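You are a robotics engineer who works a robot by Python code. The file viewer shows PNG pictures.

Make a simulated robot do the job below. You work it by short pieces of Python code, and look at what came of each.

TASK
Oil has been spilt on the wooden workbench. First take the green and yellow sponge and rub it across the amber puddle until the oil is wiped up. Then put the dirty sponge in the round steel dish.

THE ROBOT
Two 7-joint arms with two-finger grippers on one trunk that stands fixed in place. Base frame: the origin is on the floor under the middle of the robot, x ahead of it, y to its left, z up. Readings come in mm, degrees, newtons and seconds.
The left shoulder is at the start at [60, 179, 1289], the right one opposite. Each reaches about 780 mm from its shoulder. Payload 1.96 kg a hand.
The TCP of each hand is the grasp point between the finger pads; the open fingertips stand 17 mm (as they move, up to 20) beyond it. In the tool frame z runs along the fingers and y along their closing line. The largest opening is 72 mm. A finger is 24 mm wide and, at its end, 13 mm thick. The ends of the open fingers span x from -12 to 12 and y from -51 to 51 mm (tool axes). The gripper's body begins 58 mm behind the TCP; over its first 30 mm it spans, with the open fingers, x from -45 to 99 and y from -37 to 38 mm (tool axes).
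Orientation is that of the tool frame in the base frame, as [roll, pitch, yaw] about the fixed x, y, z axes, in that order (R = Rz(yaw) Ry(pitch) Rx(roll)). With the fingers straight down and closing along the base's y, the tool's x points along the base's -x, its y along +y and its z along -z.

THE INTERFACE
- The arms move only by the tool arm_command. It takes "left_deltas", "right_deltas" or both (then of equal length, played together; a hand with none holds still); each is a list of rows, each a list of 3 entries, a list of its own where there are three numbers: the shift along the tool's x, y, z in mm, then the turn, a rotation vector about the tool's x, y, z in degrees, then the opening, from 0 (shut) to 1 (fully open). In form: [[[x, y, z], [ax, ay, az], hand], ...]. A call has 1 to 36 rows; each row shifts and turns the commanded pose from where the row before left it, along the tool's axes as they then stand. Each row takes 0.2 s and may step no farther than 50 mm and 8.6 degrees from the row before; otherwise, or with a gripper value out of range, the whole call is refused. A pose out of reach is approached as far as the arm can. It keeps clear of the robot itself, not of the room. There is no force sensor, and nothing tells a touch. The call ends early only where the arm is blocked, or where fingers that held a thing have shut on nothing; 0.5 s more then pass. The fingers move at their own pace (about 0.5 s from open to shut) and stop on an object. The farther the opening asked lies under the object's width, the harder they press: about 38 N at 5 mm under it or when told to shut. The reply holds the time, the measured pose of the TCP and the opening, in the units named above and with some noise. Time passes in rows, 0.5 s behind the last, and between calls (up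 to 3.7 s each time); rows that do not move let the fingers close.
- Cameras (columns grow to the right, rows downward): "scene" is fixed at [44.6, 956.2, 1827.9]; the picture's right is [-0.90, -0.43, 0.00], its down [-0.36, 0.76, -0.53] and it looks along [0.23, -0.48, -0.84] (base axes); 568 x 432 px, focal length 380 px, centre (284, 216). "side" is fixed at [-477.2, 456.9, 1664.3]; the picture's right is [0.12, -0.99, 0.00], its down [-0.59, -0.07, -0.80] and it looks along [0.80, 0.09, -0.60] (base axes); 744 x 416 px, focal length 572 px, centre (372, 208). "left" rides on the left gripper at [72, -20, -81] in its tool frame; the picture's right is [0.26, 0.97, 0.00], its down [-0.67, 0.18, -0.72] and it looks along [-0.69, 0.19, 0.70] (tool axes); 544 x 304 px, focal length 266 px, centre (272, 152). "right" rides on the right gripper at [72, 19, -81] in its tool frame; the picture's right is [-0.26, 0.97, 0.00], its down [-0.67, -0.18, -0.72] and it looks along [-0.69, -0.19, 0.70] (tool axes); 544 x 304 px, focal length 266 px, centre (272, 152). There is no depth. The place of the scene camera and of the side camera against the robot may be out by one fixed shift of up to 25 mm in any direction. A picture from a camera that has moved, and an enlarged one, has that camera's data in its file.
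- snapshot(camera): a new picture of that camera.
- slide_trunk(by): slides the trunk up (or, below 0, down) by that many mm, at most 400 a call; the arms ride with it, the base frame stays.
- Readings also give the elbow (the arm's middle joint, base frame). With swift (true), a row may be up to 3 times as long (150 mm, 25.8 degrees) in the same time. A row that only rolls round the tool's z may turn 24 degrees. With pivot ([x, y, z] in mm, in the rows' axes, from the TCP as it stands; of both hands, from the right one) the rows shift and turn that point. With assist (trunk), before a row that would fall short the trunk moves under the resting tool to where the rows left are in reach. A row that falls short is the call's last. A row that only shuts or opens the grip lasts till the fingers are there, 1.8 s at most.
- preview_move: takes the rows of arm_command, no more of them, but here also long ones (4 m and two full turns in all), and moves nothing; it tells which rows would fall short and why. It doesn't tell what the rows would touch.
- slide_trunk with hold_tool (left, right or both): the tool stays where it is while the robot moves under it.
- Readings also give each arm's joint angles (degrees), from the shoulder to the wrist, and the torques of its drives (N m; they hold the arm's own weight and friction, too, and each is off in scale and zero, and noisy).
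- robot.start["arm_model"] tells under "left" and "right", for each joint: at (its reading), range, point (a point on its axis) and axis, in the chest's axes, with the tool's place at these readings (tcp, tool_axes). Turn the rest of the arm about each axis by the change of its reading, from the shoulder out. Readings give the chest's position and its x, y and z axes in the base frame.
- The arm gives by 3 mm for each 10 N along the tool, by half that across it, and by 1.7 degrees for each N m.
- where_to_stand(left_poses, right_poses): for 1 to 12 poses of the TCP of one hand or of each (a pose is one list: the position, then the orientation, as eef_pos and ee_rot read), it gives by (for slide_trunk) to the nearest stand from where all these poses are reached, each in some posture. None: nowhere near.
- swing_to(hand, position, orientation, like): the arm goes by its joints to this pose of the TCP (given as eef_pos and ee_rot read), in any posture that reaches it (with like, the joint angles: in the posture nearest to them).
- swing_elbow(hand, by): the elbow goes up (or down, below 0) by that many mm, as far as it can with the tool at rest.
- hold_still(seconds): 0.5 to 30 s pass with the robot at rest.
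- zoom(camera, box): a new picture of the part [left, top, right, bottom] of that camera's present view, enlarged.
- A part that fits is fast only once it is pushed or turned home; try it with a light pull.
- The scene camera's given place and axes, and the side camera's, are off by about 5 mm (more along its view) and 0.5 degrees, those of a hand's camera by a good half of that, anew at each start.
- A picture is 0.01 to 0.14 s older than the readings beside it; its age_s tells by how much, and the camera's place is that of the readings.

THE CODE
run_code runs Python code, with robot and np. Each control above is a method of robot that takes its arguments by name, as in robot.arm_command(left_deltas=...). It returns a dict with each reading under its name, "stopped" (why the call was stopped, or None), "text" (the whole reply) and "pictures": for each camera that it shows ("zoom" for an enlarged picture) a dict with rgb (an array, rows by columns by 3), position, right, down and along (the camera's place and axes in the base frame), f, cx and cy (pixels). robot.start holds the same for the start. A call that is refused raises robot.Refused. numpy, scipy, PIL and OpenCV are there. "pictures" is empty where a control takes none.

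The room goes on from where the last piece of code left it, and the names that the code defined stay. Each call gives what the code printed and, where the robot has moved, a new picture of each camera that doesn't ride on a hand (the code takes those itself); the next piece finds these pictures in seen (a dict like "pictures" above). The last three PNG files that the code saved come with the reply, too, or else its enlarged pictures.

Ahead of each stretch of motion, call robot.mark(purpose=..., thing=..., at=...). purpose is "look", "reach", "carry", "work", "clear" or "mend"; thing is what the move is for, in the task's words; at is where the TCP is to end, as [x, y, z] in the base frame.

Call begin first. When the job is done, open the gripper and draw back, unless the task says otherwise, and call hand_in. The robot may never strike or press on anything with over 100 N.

Request:
begin()

```text
The code runs in /workdir/runs/start0.
time: 0.0
left_eef_pos: [366.6, 402.4, 1197.2]
left_ee_rot: [-179.9, -0.2, -180.0]
left_finger_gap: 72.0
left_joint angles: [31.0, 15.1, -5.7, 110.6, 1.8, 54.4, -37.5]
left_joint torques: [0.26, -9.94, -0.2, -5.55, -0.04, -0.01, 0.03]
left_elbow: [146.6, 233.7, 1537.6]
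right_eef_pos: [341.8, 2.8, 1193.8]
right_ee_rot: [-179.9, -0.1, -179.9]
right_finger_gap: 71.9
right_joint angles: [-25.4, 7.0, 7.7, 121.9, -1.2, 51.2, 33.8]
right_joint torques: [0.31, -8.85, 0.18, -5.72, 0.08, 0.06, 0.03]
right_elbow: [118.0, -145.4, 1552.8]
trunk travel left (down, up): [-834.0, 156.0]
chest position: [0.5, 1.7, 1288.2]
chest axes: [[1.0, 0.0, -0.0012], [0.0, 1.0, -0.001], [0.0012, 0.001, 1.0]]
at 0 s; pictures: scene, side
```

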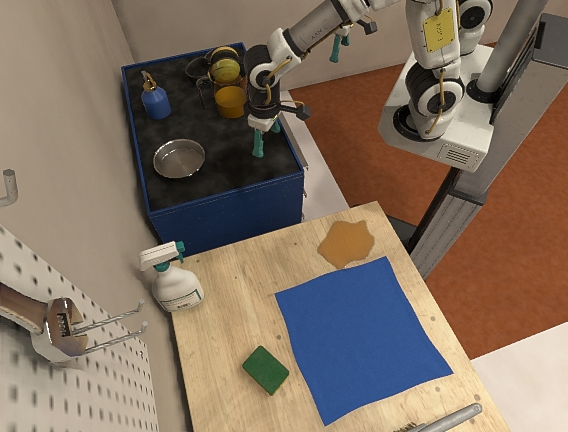

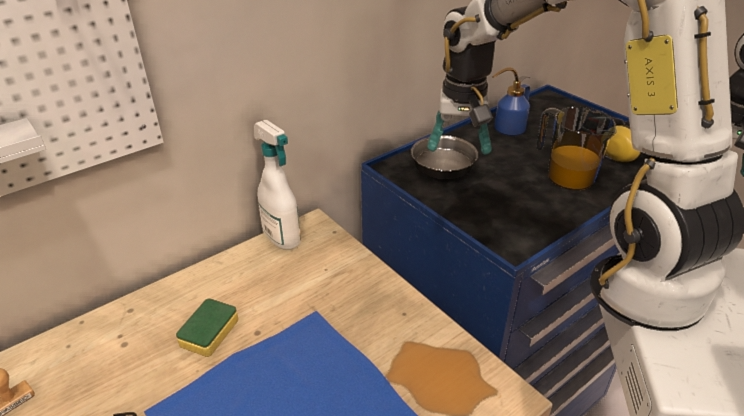

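```python
from PIL import Image
import json
print(robot.start.keys())
print(robot.start['arm_model'])
for c,p in robot.start['pictures'].items():
    print(c,{k:v for k,v in p.items() if k!='rgb'})
L=robot.snapshot(camera='left'); R=robot.snapshot(camera='right')
print(L['text'])
for n,s in (('left',L),('right',R)):
    p=s['pictures'][n]
    print({k:v for k,v in p.items() if k!='rgb'})
    Image.fromarray(p['rgb']).resize((1088,608),Image.LANCZOS).save(n+'.png')
```

```text
dict_keys(['stopped', 'text', 'time', 'left_eef_pos', 'left_ee_rot', 'left_finger_gap', 'left_joint angles', 'left_joint torques', 'left_elbow', 'right_eef_pos', 'right_ee_rot', 'right_finger_gap', 'right_joint angles', 'right_joint torques', 'right_elbow', 'trunk travel left (down, up)', 'chest position', 'chest axes', 'pictures', 'arm_model'])
{'left': {'at': [31.03, 15.09, -5.65, 110.57, 1.8, 54.42, -37.54], 'range': [[-129.0, 129.0], [-18.0, 155.0], [-147.0, 147.0], [2.0, 147.0], [-164.0, 164.0], [-115.0, 55.0], [-172.0, 172.0]], 'point': [[58.6, 177.3, -99.4], [58.5, 177.2, 0.6], [76.5, 188.0, 78.9], [145.1, 233.2, 252.5], [226.3, 294.3, 222.5], [363.8, 399.9, 98.9], [363.8, 400.0, 28.9]], 'axis': [[-0.0012, -0.001, 1.0], [-0.5156, 0.8569, 0.0003], [-0.2219, -0.1332, -0.9659], [-0.5946, 0.8036, 0.0258], [-0.6456, -0.4963, 0.5805], [-0.6094, 0.7929, 0.0002], [-0.0012, -0.0011, 1.0]], 'slides': [False, False, False, False, False, False, False], 'tcp': [364.0, 400.2, -89.1], 'tool_axes': [[-1.0, -0.0001, -0.0012], [-0.0001, 1.0, 0.0011], [0.0012, 0.0011, -1.0]]}, 'right': {'at': [-25.37, 6.97, 7.74, 121.95, -1.23, 51.16, 33.84], 'range': [[-129.0, 129.0], [-18.0, 155.0], [-147.0, 147.0], [2.0, 147.0], [-164.0, 164.0], [-115.0, 55.0], [-172.0, 172.0]], 'point': [[58.6, -179.8, -99.7], [58.5, -179.9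, 0.3], [67.3, -175.7, 80.7], [116.5, -147.3, 264.2], [199.8, -92.4, 228.4], [337.7, 0.0, 95.1], [337.8, 0.0, 25.1]], 'axis': [[0.0012, 0.001, -1.0], [-0.4285, 0.9035, 0.0004], [0.1085, 0.051, 0.9928], [-0.5455, 0.838, 0.0166], [0.6478, 0.4341, -0.6261], [-0.5568, 0.8307, -0.0002], [0.0012, 0.0006, -1.0]], 'slides': [False, False, False, False, False, False, False], 'tcp': [337.9, 0.1, -92.9], 'tool_axes': [[-1.0, 0.0, -0.0012], [0.0, 1.0, 0.0006], [0.0012, 0.0006, -1.0]]}}
scene {'position': array([  44.6,  956.2, 1827.9]), 'right': array([-0.9034, -0.4289,  0.    ]), 'down': array([-0.3624,  0.7633, -0.5348]), 'along': array([ 0.2294, -0.4831, -0.845 ]), 'f': 380.5, 'cx': 284.0, 'cy': 216.0, 'age_s': 0.048}
right {'position': array([ 268.4,   21.6, 1274.4]), 'right': array([ 0.2616,  0.9652, -0.0015]), 'down': array([ 0.6753, -0.1819,  0.7148]), 'along': array([ 0.6897, -0.188 , -0.6994]), 'f': 265.9, 'cx': 272.0, 'cy': 152.0, 'age_s': 0.021}
left {'position': array([ 293.1,  382.9, 1276.5]), 'right': array([-2.623e-01,  9.650e-01, -1.000e-04]), 'down': array([0.6761, 0.1839, 0.7134]), 'along': array([ 0.6885,  0.187 , -0.7007]), 'f': 265.9, 'cx': 272.0, 'cy': 152.0, 'age_s': 0.026}
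side {'position': array([-477.2,  456.9, 1664.3]), 'right': array([ 0.1151, -0.9934,  0.    ]), 'down': array([-0.5913, -0.0685, -0.8035]), 'along': array([ 0.7982,  0.0925, -0.5953]), 'f': 571.5, 'cx': 372.0, 'cy': 208.0, 'age_s': 0.056}
taken
{'position': array([ 293.1,  382.9, 1276.5]), 'right': array([-2.623e-01,  9.650e-01, -1.000e-04]), 'down': array([0.6761, 0.1839, 0.7134]), 'along': array([ 0.6885,  0.187 , -0.7007]), 'f': 265.9, 'cx': 272.0, 'cy': 152.0, 'age_s': 0.026}
{'position': array([ 268.4,   21.6, 1274.4]), 'right': array([ 0.2616,  0.9652, -0.0015]), 'down': array([ 0.6753, -0.1819,  0.7148]), 'along': array([ 0.6897, -0.188 , -0.6994]), 'f': 265.9, 'cx': 272.0, 'cy': 152.0, 'age_s': 0.021}
at 0 s; pictures: left.png, right.png
```

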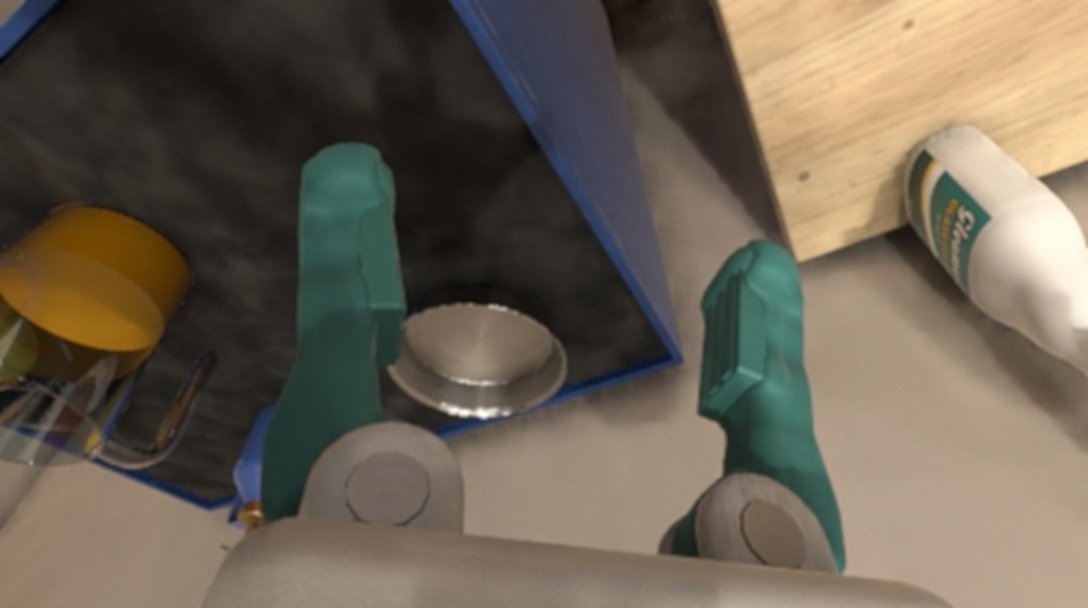

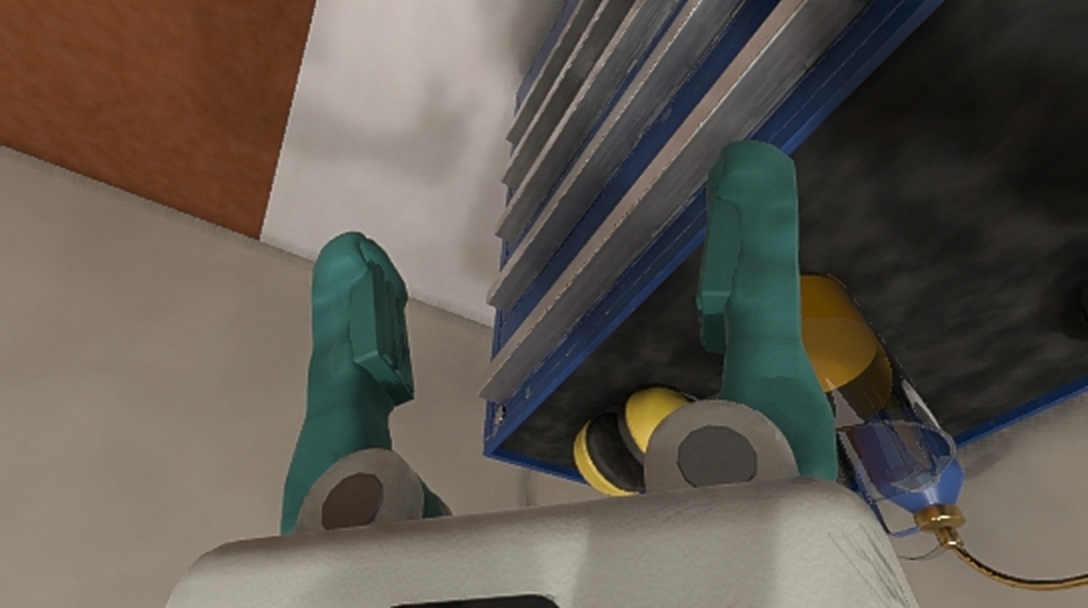

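```python
def Z(cam,box,name=None):
    r=robot.zoom(camera=cam,box=box); p=r['pictures']['zoom']
    if name: Image.fromarray(p['rgb']).save(name+'.png')
    print(name,p['rgb'].shape,p['f'],p['cx'],p['cy'])
    return p
def ray(p,u,v):
    d=np.array(p['along'])+np.array(p['right'])*(u-p['cx'])/p['f']+np.array(p['down'])*(v-p['cy'])/p['f']
    return np.array(p['position'],float),d/np.linalg.norm(d)
def tri(*obs):
    A=np.zeros((3,3));b=np.zeros(3);rs=[]
    for p,u,v in obs:
        o,d=ray(p,u,v);M=np.eye(3)-np.outer(d,d);A+=M;b+=M@o;rs.append((o,M))
    x=np.linalg.solve(A,b)
    return x.round(1),[round(float(np.linalg.norm(M@(x-o))),1) for o,M in rs]
def onz(p,u,v,z):
    o,d=ray(p,u,v);return (o+d*(z-o[2])/d[2]).round(1)
def proj(p,x):
    d=np.array(x,float)-p['position'];w=d@p['along']
    return np.array([p['cx']+p['f']*(d@p['right'])/w,p['cy']+p['f']*(d@p['down'])/w])
S0=robot.start['pictures']['scene'];D0=robot.start['pictures']['side'];L0=L['pictures']['left'];R0=R['pictures']['right']
zs=Z('scene',[226,330,306,410],'zs')
zd=Z('side',[160,280,256,376],'zd')
```

```text
zs (432, 568, 3) 2054.6 381.2 -615.6
zd (416, 744, 3) 2476.4 1082.7 -312.0
at 0 s; pictures: zs.png, zd.png
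```

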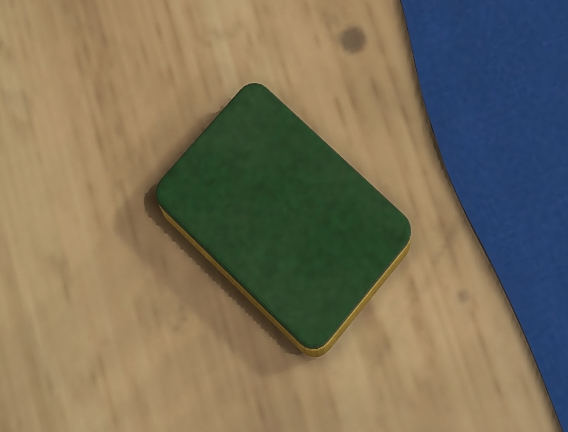

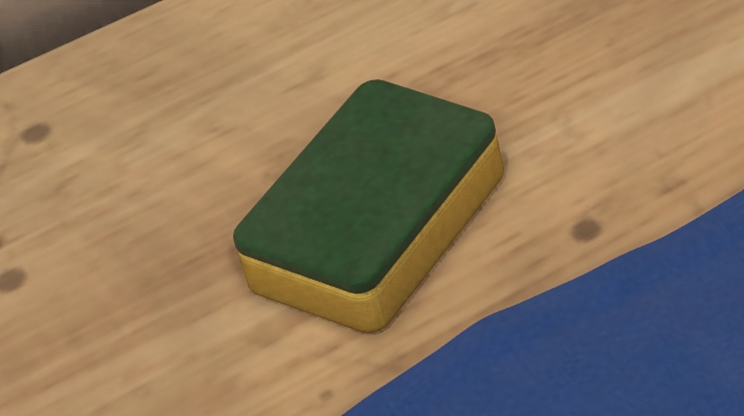

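```python
print('knot',tri((zs,352,39),(zd,586,230)))
print('knot2',tri((zs,463,296),(zd,326,395)))
for a,b in [((253,78),(499,118)),((152,195),(370,75)),((316,355),(229,240)),((416,229),(367,289))]:
    print(tri((zs,*a),(zd,*b)))
ps=Z('scene',[290,185,410,305],'ps')
pd=Z('side',[370,310,570,416],'pd')
```

```text
knot (array([164.5, 737. , 893. ]), [4.9, 4.9])
knot2 (array([ 76. , 812.9, 891.7]), [4.7, 4.7])
(array([191.9, 777.2, 924.1]), [5.0, 5.0])
(array([208.2, 837.4, 925.1]), [5.3, 5.3])
(array([119.6, 862.5, 922.1]), [5.0, 5.0])
(array([103.4, 801.8, 920.8]), [5.1, 5.1])
ps (432, 568, 3) 1369.7 46.4 111.6
pd (416, 744, 3) 2125.9 7.4 -357.8
at 0 s; pictures: ps.png, pd.png
```

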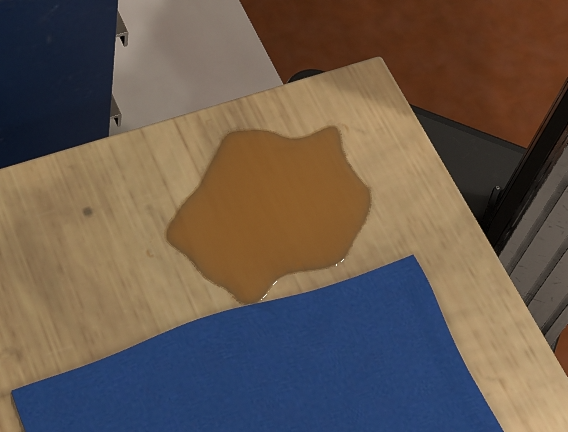

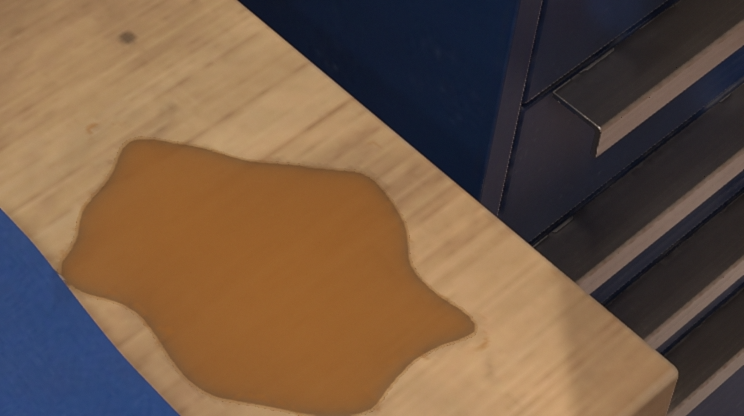

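```python
print('knot',tri((ps,87.5,211.5),(pd,127,37.5)))
print('corner',tri((ps,382,56),(pd,679,371)))
print('tip',tri((ps,336,127),(pd,474,328)))
a1=Z('scene',[130,190,290,310],'a1')
a2=Z('side',[230,140,430,280],'a2')
a3=Z('left',[310,0,544,200],'a3')
```

```text
knot (array([233.9, 486. , 895.7]), [6.3, 6.3])
corner (array([ 74. , 247.2, 896. ]), [7.4, 7.4])
tip (array([ 85.9, 329.7, 895.6]), [7.0, 7.0])
a1 (432, 568, 3) 1350.7 546.7 95.3
a2 (416, 744, 3) 1698.1 496.8 202.1
a3 (304, 544, 3) 404.2 130.6 231.0
at 0 s; pictures: a1.png, a2.png, a3.png
```

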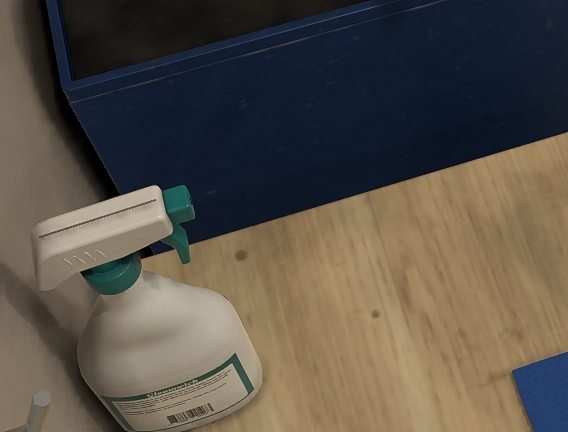

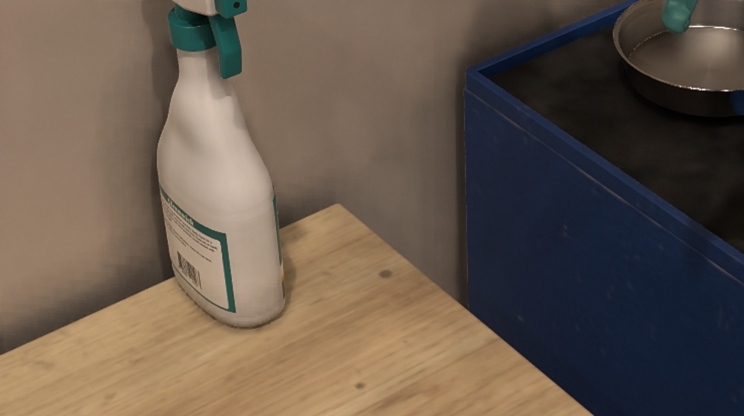

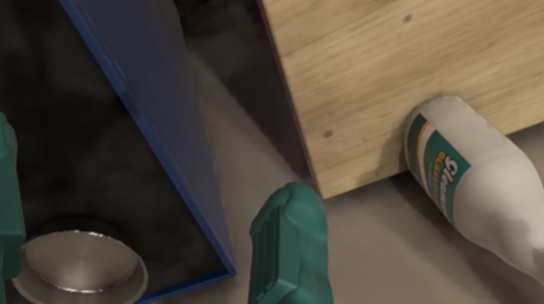

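```python
k1=[(a1,241,255.5),(a2,385.5,274),(a3,328,134)]
k2=[(a1,375.5,314),(a2,360,386),(a3,407,18)]
cc=[(a1,64,91),(a2,467,71),(a3,236,274)]
for k in (k1,k2,cc):
    print(tri(*k),tri(k[0],k[1]),tri(k[0],k[2]),tri(k[1],k[2]))
b1=Z('scene',[110,30,330,220],'b1')
b2=Z('side',[400,70,530,190],'b2')
b3=Z('scene',[230,95,310,175],'b3')
```

```text
(array([457.6, 648.7, 894.4]), [10.6, 3.0, 9.1]) (array([448.8, 648.8, 898. ]), [5.7, 5.7]) (array([457.5, 650.6, 892.9]), [9.8, 9.8]) (array([466.1, 649.5, 892.4]), [3.5, 3.5])
(array([340.5, 647.1, 892.3]), [9.2, 4.0, 7.5]) (array([333.6, 646.3, 896.1]), [5.5, 5.5]) (array([340. , 649.6, 890. ]), [8.0, 8.0]) (array([346.1, 646.6, 892.4]), [3.4, 3.4])
(array([623.4, 609.3, 965.5]), [11.7, 2.1, 9.9]) (array([614.8, 611.2, 967. ]), [6.4, 6.4]) (array([623.6, 610.2, 964.4]), [10.8, 10.8]) (array([637.5, 610.6, 961.6]), [3.2, 3.2])
b1 (432, 568, 3) 865.1 429.5 422.9
b2 (416, 744, 3) 1981.1 49.6 478.4
b3 (432, 568, 3) 2054.6 359.6 653.4
at 0 s; pictures: b1.png, b2.png, b3.png
```

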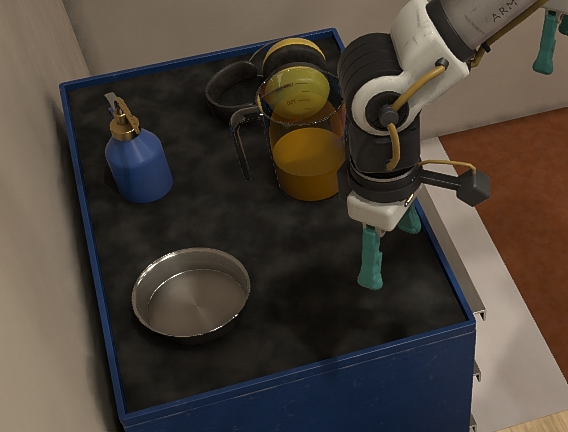

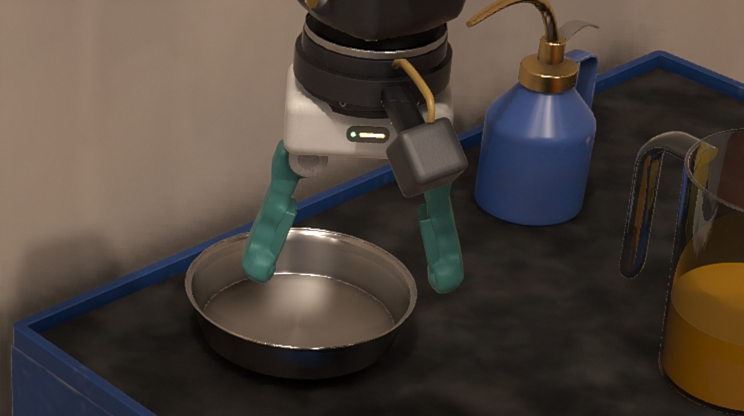

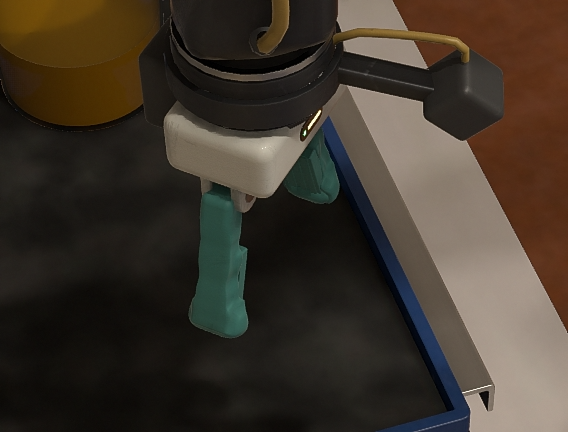

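```python
for y in (44,-44):
    X=[366.6,402.4+y,1182]
    print(proj(b2,X),proj(b3,X))
print(proj(b1,[341.8,2.8+44,1178]))
c1=Z('left',[60,130,300,290],'c1')
c2=Z('right',[200,180,300,260],'c2')
c3=Z('side',[460,230,580,300],'c3')
```

```text
[271.62731947 249.89146612] [188.19306726 272.83031242]
[455.53612789 260.487122  ] [281.57654013 138.72354753]
[529.01403552  50.97755366]
c1 (304, 544, 3) 505.3 446.8 41.8
c2 (304, 544, 3) 1010.5 355.6 -106.4
c3 (416, 744, 3) 3396.2 -507.5 -130.7
at 0 s; pictures: c1.png, c2.png, c3.png
```

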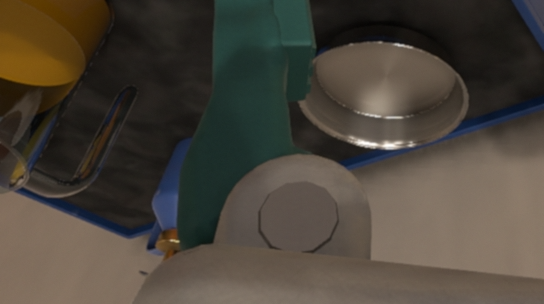

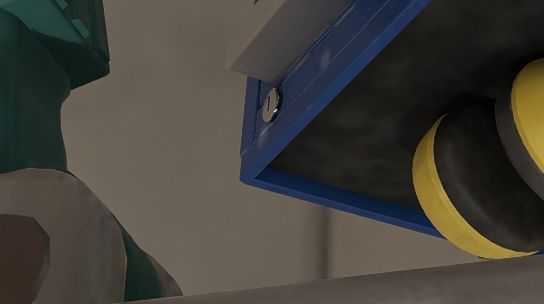

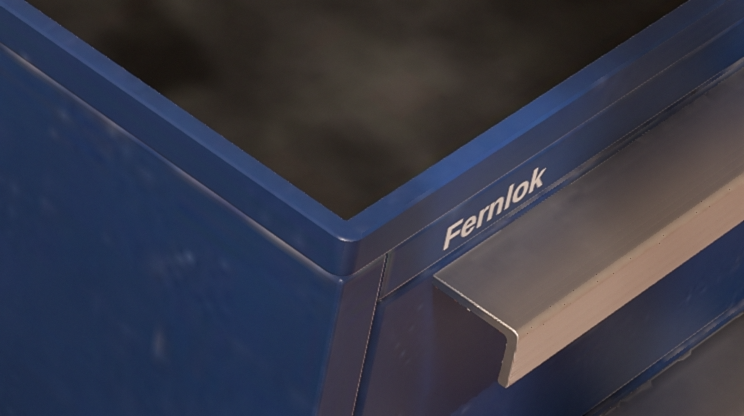

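```python
from scipy.optimize import least_squares
from scipy.spatial.transform import Rotation as Rot
def camname(p):
    if np.allclose(p['position'],S0['position']): return 'scene'
    if np.allclose(p['position'],D0['position']): return 'side'
    if np.linalg.norm(p['position']-R0['position'])<5: return 'right'
    return 'left'
pts={
 'k1':k1,'k2':k2,'kA':[(zs,352,39),(zd,586,230)],'kB':[(zs,463,296),(zd,326,395)],
 'kC':[(ps,87.5,211.5),(pd,127,37.5)],'kcorner':[(ps,382,56),(pd,679,371)],'ktip':[(ps,336,127),(pd,474,328)],
 'kwallcorner':[(a2,339,203),(a3,324,199)],
 'c1':cc,'c2':[(b1,60,84),(b2,660,51),(c1,130,238)],'c3':[(b1,475,321.5),(c3,346,240),(b3,470,416)],'c4':[(b1,335,28.5),(c2,241,181)],
 's1':[(zs,253,78),(zd,499,118)],'s2':[(zs,152,195),(zd,370,75)],'s3':[(zs,316,355),(zd,229,240)],'s4':[(zs,416,229),(zd,367,289)],
}
known=[([366.6,402.4+43.5,1185],[(b3,219,321),(b2,259,269)]),([366.6,402.4-43.5,1185],[(b3,312,186),(b2,445,280)]),([341.8,2.8+43.5,1181.5],[(b1,543,67)])]
def corr(p,prm):
    n=camname(p); q=dict(p)
    i=['scene','side','left','right'].index(n)
    B=np.array([p['right'],p['down'],p['along']]).T
    t=B@prm[3+6*i:6+6*i]; r=prm[6+6*i:9+6*i]
    if i<2: t=t+prm[:3]
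    B2=B@Rot.from_rotvec(np.radians(r)).as_matrix()
    q['position']=p['position']+t; q['right'],q['down'],q['along']=B2.T
    return q
def BA():
    names=list(pts)
    x0=np.concatenate([np.zeros(27),[890,960]]+[tri(*pts[n])[0] for n in names])
    def res(x):
        prm=x[:27];r=list(prm[:3]/15)
        for i in range(4):
            s=1 if i<2 else .55
            r+=list(prm[3+6*i:6+6*i]/(np.array([3,3,5])*s))+list(prm[6+6*i:9+6*i]/(.33*s))
        for j,n in enumerate(names):
            X=x[29+3*j:32+3*j]
            for p,u,v in pts[n]:
                q=corr(p,prm);d=np.linalg.norm(X-q['position'])
                r+=list((proj(q,X)-[u,v])/p['f']*d/(0.8 if n[0]=='k' else 1.5))
            if n[0]=='k': r.append((X[2]-x[27])/.3)
            if n[0]=='c': r.append((X[2]-x[28])/.7)
        for X,ob in known:
            for p,u,v in ob:
                q=corr(p,prm);d=np.linalg.norm(np.array(X)-q['position'])
                r+=list((proj(q,X)-[u,v])/p['f']*d/2)
        return np.array(r)
    s=least_squares(res,x0)
    cov=np.linalg.inv(s.jac.T@s.jac);sd=np.sqrt(np.diag(cov))
    print('cost',s.cost,'shift',s.x[:3].round(1),'\n',s.x[3:27].reshape(4,6).round(2),'\nplanes',s.x[27:29],sd[27:29])
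    P={n:s.x[29+3*j:32+3*j] for j,n in enumerate(names)}
    for j,n in enumerate(names): print(n,P[n].round(1),sd[29+3*j:32+3*j].round(1))
    return s.x[:27],s.x[27],P
prm,ZT,P=BA()
```

```text
cost 8.745124888149238 shift [17.3 -9.  11.6] 
 [[ 0.81 -0.31 -0.11  0.16 -0.1  -0.3 ]
 [-0.05 -1.01  2.55 -0.4  -0.3   0.37]
 [-1.07  0.83  1.4  -0.13 -0.16 -0.07]
 [ 0.29 -0.63  0.59  0.09  0.04 -0.  ]] 
planes [905.75322648 973.29487837] [2.80766777 2.67661459]
k1 [465.3 642.  905.8] [2.1 1.9 2.8]
k2 [348.9 639.2 905.8] [1.7 1.9 2.8]
kA [178.9 729.3 905.7] [1.8 2.3 2.8]
kB [ 90.  804.6 905.7] [2.2 2.7 2.8]
kC [249.8 478.8 905.7] [1.5 1.4 2.8]
kcorner [ 90.9 239.6 905.7] [1.7 1.9 2.8]
ktip [102.4 322.3 905.8] [1.7 1.6 2.8]
kwallcorner [545.5 691.3 905.8] [2.5 2.3 2.8]
c1 [632.8 604.4 973.2] [3.1 2.  2.7]
c2 [1101.4  130.4  973.3] [7.1 2.9 2.8]
c3 [312.8 285.9 973.4] [1.7 1.8 2.7]
c4 [ 781.7 -187.9  973.3] [4.7 3.7 2.7]
s1 [206.4 769.4 936.2] [2.3 2.6 3.6]
s2 [222.4 829.6 937.3] [2.3 2.9 3.6]
s3 [133.6 854.2 935.7] [2.5 3.  3.6]
s4 [117.7 793.7 934.2] [2.5 2.7 3.5]
at 0 s; pictures: none, as the robot has not moved
```

```python
import cv2
def ortho(p,z,x0,x1,y0,y1,s=2,prm_=None):
    q=corr(p,prm) if prm_ is None else p
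    xs=np.arange(x0,x1,1/s);ys=np.arange(y1,y0,-1/s)
    X,Y=np.meshgrid(xs,ys);d=np.stack([X,Y,np.full_like(X,z)],-1)-q['position']
    w=d@q['along'];u=q['cx']+q['f']*(d@q['right'])/w;v=q['cy']+q['f']*(d@q['down'])/w
    return cv2.remap(np.ascontiguousarray(p['rgb']),(u-.5).astype('f4'),(v-.5).astype('f4'),cv2.INTER_CUBIC)
def grid(im,x0,x1,y0,y1,s=2,st=50):
    im=im.copy()
    for x in range(int(np.ceil(x0/st)*st),x1,st):
        cv2.line(im,(int((x-x0)*s),0),(int((x-x0)*s),im.shape[0]),(255,255,255),1);cv2.putText(im,str(x),(int((x-x0)*s)+2,12),0,.4,(255,0,0),1)
    for y in range(int(np.ceil(y0/st)*st),y1,st):
        cv2.line(im,(0,int((y1-y)*s)),(im.shape[1],int((y1-y)*s)),(255,255,255),1);cv2.putText(im,str(y),(2,int((y1-y)*s)-2),0,.4,(255,0,0),1)
    return im
bx=(-20,300,220,560)
Image.fromarray(np.hstack([grid(ortho(p,ZT,*bx),*bx) for p in (ps,pd)])).save('o1.png')
bx2=(-400,650,150,1100)
Image.fromarray(grid(ortho(S0,ZT,*bx2,s=1),*bx2,s=1,st=100)).save('o2.png')
e1=Z('scene',[143,125,215,193],'e1')
```

```text
e1 (432, 568, 3) 2417.2 951.1 578.1
at 0 s; pictures: o1.png, o2.png, e1.png
```

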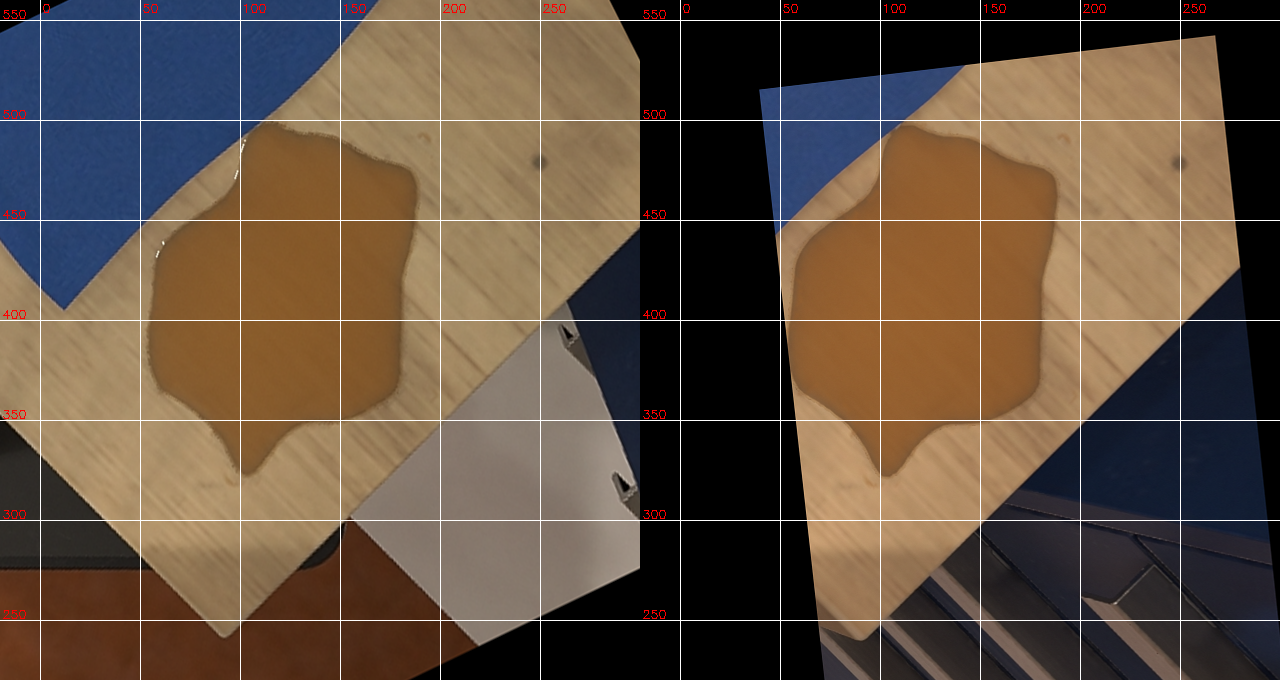

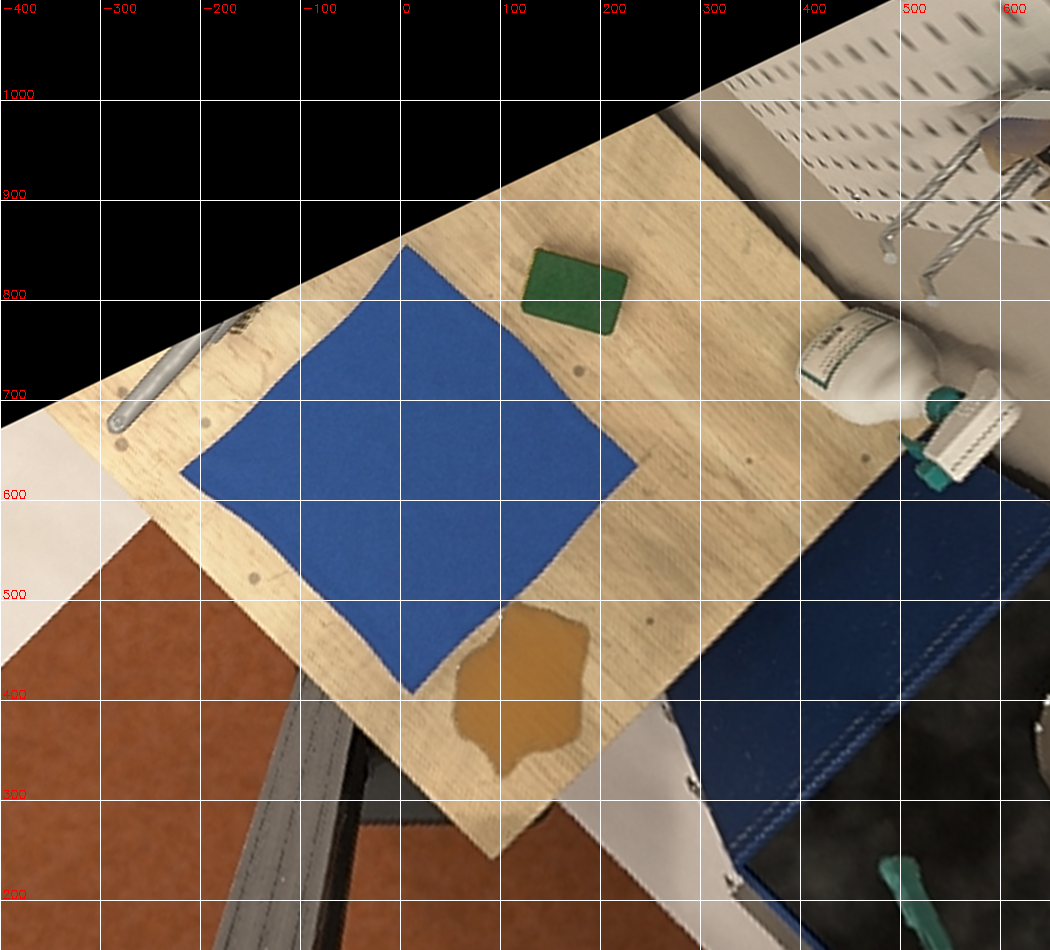

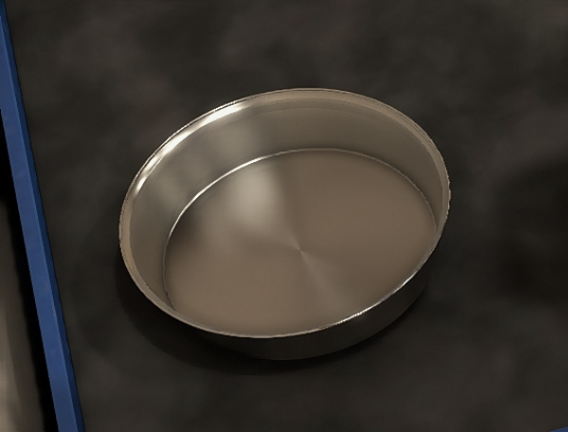

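```python
C=lambda p:corr(p,prm)
def fitcirc(obs,x0):
    def res(x):
        return [np.linalg.norm(onz_(C(p),u,v,x[2])[:2]-x[:2])-x[3] for p,l in obs for u,v in l]
    s=least_squares(res,x0);return s.x.round(1),s.fun.round(1)
def onz_(p,u,v,z):
    o,d=ray(p,u,v);return o+d*(z-o[2])/d[2]
print('rim',fitcirc([(e1,[(119,240),(310,88),(450,195),(260,338),(210,111),(380,305),(160,306)]),(b2,[(185,285),(300,228),(418,295),(300,348)]),(c1,[(469,100),(385,149),(375,41)])],[640,400,1000,75]))
print('floor',fitcirc([(e1,[(164,272),(325,150),(434,215),(215,180)]),(b2,[(205,310),(300,273),(380,300)]),(c1,[(385,117),(457,82),(325,95)])],[640,400,970,65]))
print(tri((C(e1),302,251),(C(b2),298,325),(C(c1),383,82)))
print('bottle top',tri((C(S0),160,250),(C(D0),270,127)), 'bottle base',onz(C(a2),235,305,ZT))
for yaw in (-15.4,164.6):
  print(yaw, robot.where_to_stand(left_poses=[[170,812,928,180,0,180+yaw],[170,812,1000,180,0,180+yaw]])['text'])
for yaw in (-135,-90,-45,-15,0,45,90,135,165):
  print(yaw, robot.where_to_stand(left_poses=[[x,y,925,180,0,180+yaw] for x,y in ((60,370),(110,320),(200,400),(160,500))])['text'])
```

```text
rim (array([ 647.5,  419.9, 1006.8,   74.3]), array([ 0.3, -0.6, -0.8,  0.3, -0.5,  0.5, -0.5, -0.4,  0.1,  0.7, -0.7,
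       -0.2,  0.7,  1.1]))
floor (array([647.4, 419.6, 978.4,  63. ]), array([-0.4, -2.2, -0.6, -0.4, -1.3,  0.4,  0.7, -0.9,  1.9,  2.8]))
(array([649.2, 418.9, 978. ]), [2.5, 2.0, 4.4])
bottle top (array([ 429.6,  741.1, 1172.8]), [0.3, 0.3]) bottle base [420.9 741.1 905.8]
-15.4 by: None
164.6 by: None
-135 by: 100.0
-90 by: 100.0
-45 by: 100.0
-15 by: 100.0
0 by: 100.0
45 by: 100.0
90 by: 100.0
135 by: 100.0
165 by: 100.0
at 0 s; pictures: scene, side
```

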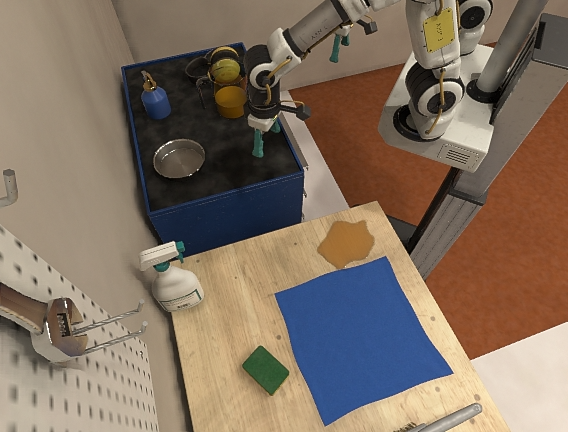

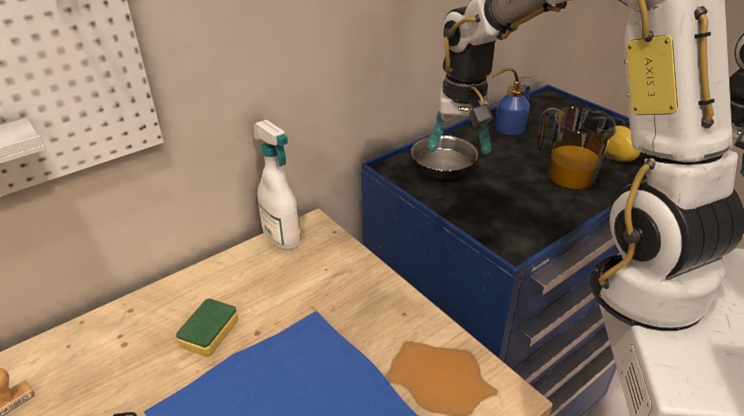

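```python
def Rtool(beta,lean,roll=0):
    # tool x toward azimuth beta, fingers leaning toward beta
    b=np.radians(beta);t=np.radians(lean)
    h=np.array([np.cos(b),np.sin(b),0]);up=np.array([0,0,1.])
    z=h*np.sin(t)-up*np.cos(t);x=h*np.cos(t)+up*np.sin(t)
    return Rot.from_matrix(np.array([x,np.cross(z,x),z]).T)*Rot.from_rotvec([np.radians(roll),0,0])
def pose(p,R): return [float(v) for v in p]+[float(v) for v in R.as_euler('xyz',degrees=True)]
def wts(l): return robot.where_to_stand(left_poses=[pose(*a) for a in l])['text']
for roll in (-10,-15,-18,-20,-25,-30,20):
    Rr=Rtool(164.6,0,roll);print('roll',roll,Rr.as_matrix()[:,2].round(2),wts([([169,808,935],Rr)]))
for b in (100,110,125):
    print('hook',b,[(l,wts([([205,850,932],Rtool(b,l))])) for l in (35,40,45,50,55)])
for b in (115,125,135):
    print('grasp',b,[(l,wts([([170,777,932],Rtool(b,l))])) for l in (15,20,25,30)])
for b in (135,180,225):
    print('wipe',b,[(l,wts([([x,y,928],Rtool(b,l)) for x,y in ((55,390),(95,330),(200,410),(165,500))])) for l in (15,20,25,30)])
for b in (-10,22,55):
    print('dish',b,[(l,wts([([647,420,1005],Rtool(b,l))])) for l in (15,20,25,30,35)])
def onwall(p,u,v,c=1240):
    o,d=ray(C(p),u,v);return (o+d*(c-o[0]-o[1])/(d[0]+d[1])).round()
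print('board corner',onwall(D0,163,142),onwall(S0,146,343),'hooks',onwall(S0,75,333),onwall(S0,82,352),'bin',onwall(D0,30,120))
f1=Z('scene',[370,30,540,190],'f1');f2=Z('side',[560,260,744,416],'f2')
```

```text
roll -10 [ 0.05  0.17 -0.98] by: None
roll -15 [ 0.07  0.25 -0.97] by: None
roll -18 [ 0.08  0.3  -0.95] by: None
roll -20 [ 0.09  0.33 -0.94] by: None
roll -25 [ 0.11  0.41 -0.91] by: None
roll -30 [ 0.13  0.48 -0.87] by: -200.0
roll 20 [-0.09 -0.33 -0.94] by: None
hook 100 [(35, 'by: None'), (40, 'by: None'), (45, 'by: None'), (50, 'by: -200.0'), (55, 'by: -200.0')]
hook 110 [(35, 'by: None'), (40, 'by: None'), (45, 'by: None'), (50, 'by: None'), (55, 'by: None')]
hook 125 [(35, 'by: None'), (40, 'by: None'), (45, 'by: None'), (50, 'by: None'), (55, 'by: None')]
grasp 115 [(15, 'by: None'), (20, 'by: -200.0'), (25, 'by: -200.0'), (30, 'by: -200.0')]
grasp 125 [(15, 'by: None'), (20, 'by: None'), (25, 'by: -200.0'), (30, 'by: -200.0')]
grasp 135 [(15, 'by: None'), (20, 'by: None'), (25, 'by: None'), (30, 'by: None')]
wipe 135 [(15, 'by: 100.0'), (20, 'by: 100.0'), (25, 'by: 100.0'), (30, 'by: 0.0')]
wipe 180 [(15, 'by: 0.0'), (20, 'by: 0.0'), (25, 'by: 0.0'), (30, 'by: 0.0')]
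wipe 225 [(15, 'by: 0.0'), (20, 'by: 0.0'), (25, 'by: 0.0'), (30, 'by: 0.0')]
dish -10 [(15, 'by: None'), (20, 'by: None'), (25, 'by: None'), (30, 'by: None'), (35, 'by: -100.0')]
dish 22 [(15, 'by: None'), (20, 'by: None'), (25, 'by: -100.0'), (30, 'by: -100.0'), (35, 'by: -100.0')]
dish 55 [(15, 'by: None'), (20, 'by: None'), (25, 'by: None'), (30, 'by: None'), (35, 'by: -100.0')]
board corner [ 338.  902. 1185.] [ 340.  900. 1185.] hooks [ 298.  942. 1450.] [ 287.  953. 1437.] bin [ 215. 1025. 1286.]
f1 (432, 568, 3) 1027.3 -177.7 502.2
f2 (416, 744, 3) 1523.9 -248.0 -138.7
at 0 s; pictures: scene, side, f1.png, f2.png
```

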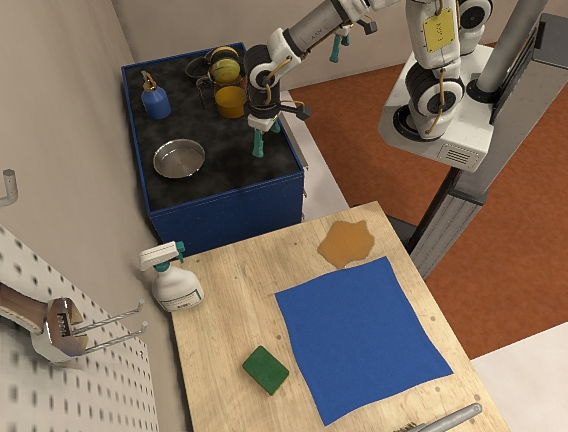

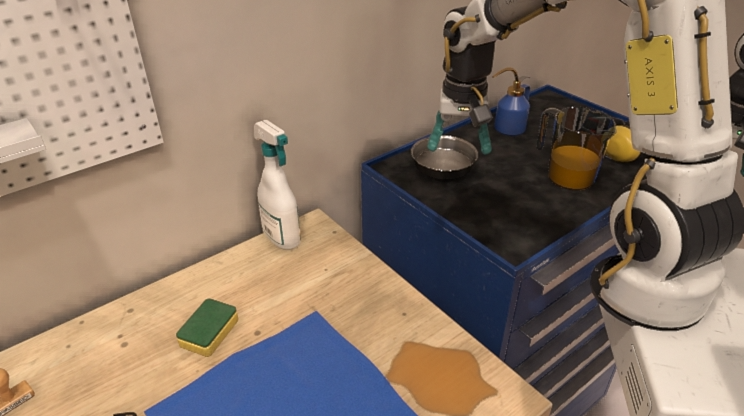

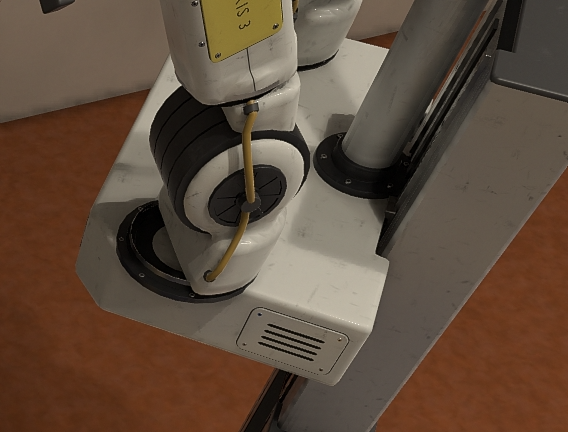

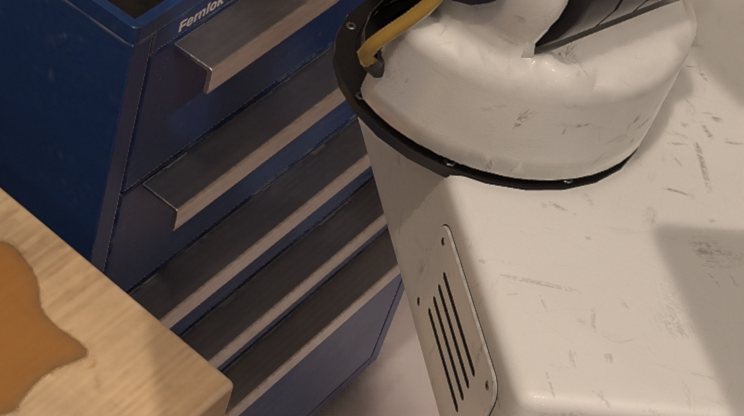

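```python
for a,b in [((260,314),(443,241)),((338,338),(487,384)),((245,347),(419,301))]:
    print(tri((C(f1),*a),(C(f2),*b)))
def ony(p,u,v,y):
    o,d=ray(C(p),u,v);return (o+d*(y-o[1])/d[1]).round()
yy=tri((C(f1),260,314),(C(f2),443,241))[0][1]
print([ony(f1,*a,yy) for a in [(334,386),(372,333),(101,310),(76,272),(88,222)]])
AM=robot.start['arm_model']['left']
AX=np.array(AM['axis']);PT=np.array(AM['point']);Q0=np.array(AM['at']);RG=np.array(AM['range'])
CH0=np.array(robot.start['chest position']);CHA=np.array(robot.start['chest axes']).T
def fk(q,dz=0,full=False):
    Rm=np.eye(3);t=np.zeros(3);ps_=[];as_=[]
    for i in range(7):
        ps_.append(Rm@PT[i]+t);as_.append(Rm@AX[i])
        r=Rot.from_rotvec(AX[i]/np.linalg.norm(AX[i])*np.radians(q[i]-Q0[i])).as_matrix()
        t=t+Rm@(PT[i]-r@PT[i]);Rm=Rm@r
    o=CH0+[0,0,dz]
    p=CHA@(Rm@np.array(AM['tcp'])+t)+o;Rr=CHA@Rm@np.array(AM['tool_axes']).T
    if full: return p,Rr,np.array(ps_)@CHA.T+o,np.array(as_)@CHA.T
    return p,Rr
print(fk(Q0,0,True))
def ik(p,Rr,dz,q0,w=.01):
    def res(q):
        a,b=fk(q,dz)
        return np.concatenate([a-p,np.degrees((Rot.from_matrix(b)*Rr.inv()).as_rotvec())*3,w*(q-q0)])
    s=least_squares(res,np.clip(q0,RG[:,0]+2.1,RG[:,1]-2.1),bounds=(RG[:,0]+2,RG[:,1]-2))
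    return s.x.round(1),round(float(np.linalg.norm(s.fun[:6])),1)
qg=np.array([80,70,0,40,0,40,-130.])
for dz in (-100,-150,-200):
    print(dz)
    for nm,p,Rr in [('roll20',[169,808,935],Rtool(164.6,0,-20)),('roll25',[169,808,935],Rtool(164.6,0,-25)),('hook',[205,850,932],Rtool(100,50)),('grasp',[170,777,932],Rtool(120,28))]:
        print(nm,ik(np.array(p),Rr,dz,qg))
```

```text
(array([ -15.5,  214.5, 1165.6]), [0.1, 0.1])
(array([ -83. ,  213.7, 1165.3]), [0.7, 0.7])
(array([ -16.4,  215.5, 1125.3]), [1.4, 1.4])
[array([-102.,  215., 1112.]), array([-104.,  214., 1184.]), array([ 116.,  214., 1109.]), array([ 149.,  214., 1145.]), array([ 151.,  214., 1205.])]
(array([ 364.39308,  401.8109 , 1198.263  ]), array([[-1.00000144e+00, -9.86800000e-05,  0.00000000e+00],
       [-1.01200000e-04,  1.00000110e+00,  1.00000000e-04],
       [ 1.00000000e-07,  1.00120000e-04, -1.00000254e+00]]), array([[  58.98072,  178.9006 , 1188.55238],
       [  59.00072,  178.9006 , 1288.5526 ],
       [  77.09468,  189.7789 , 1366.8202 ],
       [ 145.903  ,  235.1525 , 1540.29268],
       [ 227.067  ,  296.2225 , 1510.13414],
       [ 364.41868,  401.6989 , 1386.26354],
       [ 364.33468,  401.7289 , 1316.26344]]), array([[ 0.00000000e+00,  0.00000000e+00,  1.00000244e+00],
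       [-5.15599640e-01,  8.56900300e-01,  6.18200000e-05],
       [-2.23059080e-01, -1.34165900e-01, -9.65500520e-01],
       [-5.94569040e-01,  8.03625800e-01,  2.57099200e-02],
       [-6.44903400e-01, -4.95719500e-01,  5.81771020e-01],
       [-6.09399760e-01,  7.92900200e-01,  1.38380000e-04],
       [ 0.00000000e+00, -1.00000000e-04,  1.00000254e+00]]))
-100
roll20 (array([ 79.8,  80.5,  -2.9,  31.9,   6.2,  47.8, -98.6]), 0.0)
roll25 (array([  79.4,   74.5,   -3.5,   44.7,    9.3,   36.2, -101.4]), 0.0)
hook (array([  61.8,   85.2,  -28.8,   39.3,  -15.5,   18. , -121. ]), 0.0)
grasp (array([  66.1,   71.5,  -15.2,   53.7,  -11.6,   37.9, -120.6]), 0.0)
-150
roll20 (array([ 79.6,  73. ,  -3.3,  36.8,   6.5,  50.5, -98.7]), 0.0)
roll25 (array([  79.2,   67.5,   -3.9,   48.3,    9.1,   39.6, -101. ]), 0.0)
hook (array([  61. ,   76.2,  -26.6,   46.8,  -15.9,   18.7, -124.8]), 0.0)
grasp (array([  66.2,   64.4,  -14.2,   57. ,  -12.4,   41.3, -122.3]), 0.0)
-200
roll20 (array([ 81.5,  66.3,   2.3,  40.1,   0.1,  53. , -96.4]), 2.5)
roll25 (array([  79.1,   62.1,   -4. ,   48.8,    8.5,   44.5, -100.3]), 0.0)
hook (array([  61.6,   68.6,  -23.5,   50.3,  -17.6,   21.5, -128.1]), 0.0)
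grasp (array([  66.8,   58.6,  -13. ,   57.7,  -13.2,   45.9, -124.1]), 0.0)
at 0 s; pictures: none, as the robot has not moved
```

```python
g1=Z('side',[420,100,500,165]);Image.fromarray(g1['rgb']).resize((1488,832),Image.LANCZOS).save('g1.png')
g2=Z('right',[130,60,420,260]);Image.fromarray(g2['rgb']).resize((1088,608),Image.LANCZOS).save('g2.png')
```

```text
None (416, 744, 3) 3657.4 -191.2 691.2
None (304, 544, 3) 404.2 267.4 139.8
at 0 s; pictures: g1.png, g2.png
```

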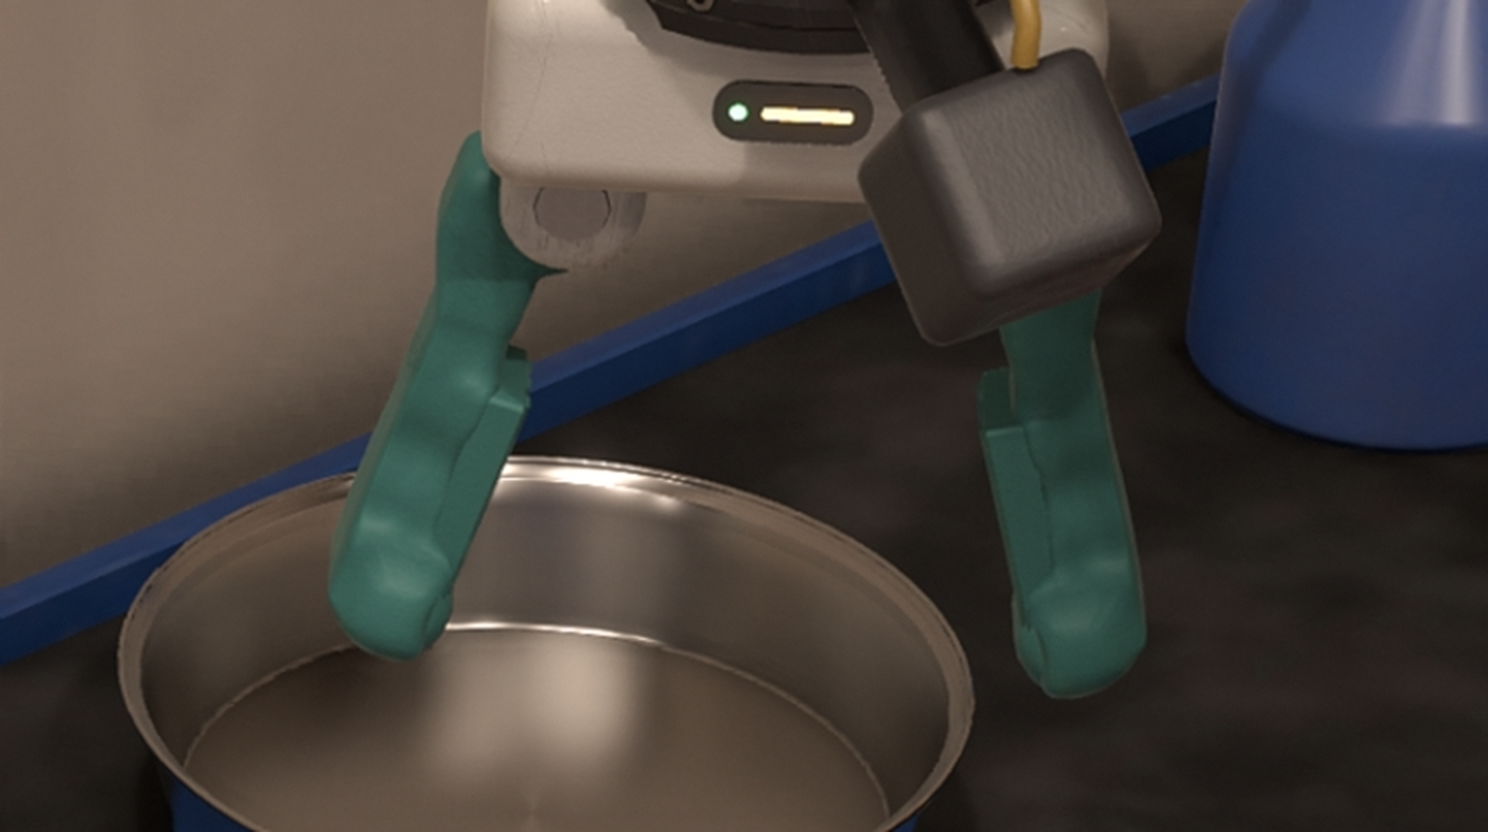

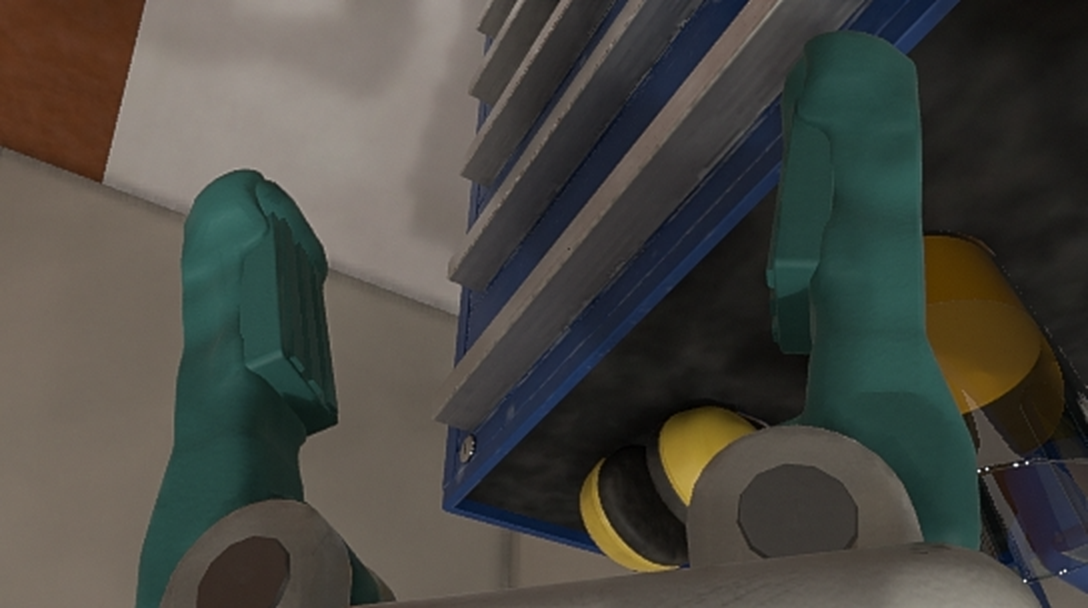

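```python
def toolprofile(p,tcp,Rm,x,s=8):
    ys=np.arange(-60,60,1/s);zs_=np.arange(-65,25,1/s)
    Y,Zz=np.meshgrid(ys,zs_);W=np.stack([np.full_like(Y,x),Y,Zz],-1)@Rm.T+tcp
    d=W-p['position'];w=d@p['along'];u=p['cx']+p['f']*(d@p['right'])/w;v=p['cy']+p['f']*(d@p['down'])/w
    im=cv2.remap(np.ascontiguousarray(p['rgb']),(u-.5).astype('f4'),(v-.5).astype('f4'),cv2.INTER_CUBIC)
    for y in range(-60,60,10):
        cv2.line(im,((y+60)*s,0),((y+60)*s,999),(255,255,255),1);cv2.putText(im,str(y),((y+60)*s,12),0,.4,(255,0,0),1)
    for z in range(-60,25,10):
        cv2.line(im,(0,(z+65)*s),(999,(z+65)*s),(255,255,255),1);cv2.putText(im,str(z),(0,(z+65)*s),0,.4,(255,0,0),1)
    return im
Rr=Rot.from_euler('xyz',robot.start['right_ee_rot'],degrees=True).as_matrix()
Image.fromarray(toolprofile(g2,np.array(robot.start['right_eef_pos']),Rr,10)).save('prof.png')
bx=(90,250,740,890)
Image.fromarray(np.hstack([grid(ortho(p,934.5,*bx,s=4),*bx,s=4,st=20) for p in (zs,zd)])).save('o1.png')
```

```text
at 0 s; pictures: prof.png, o1.png
```

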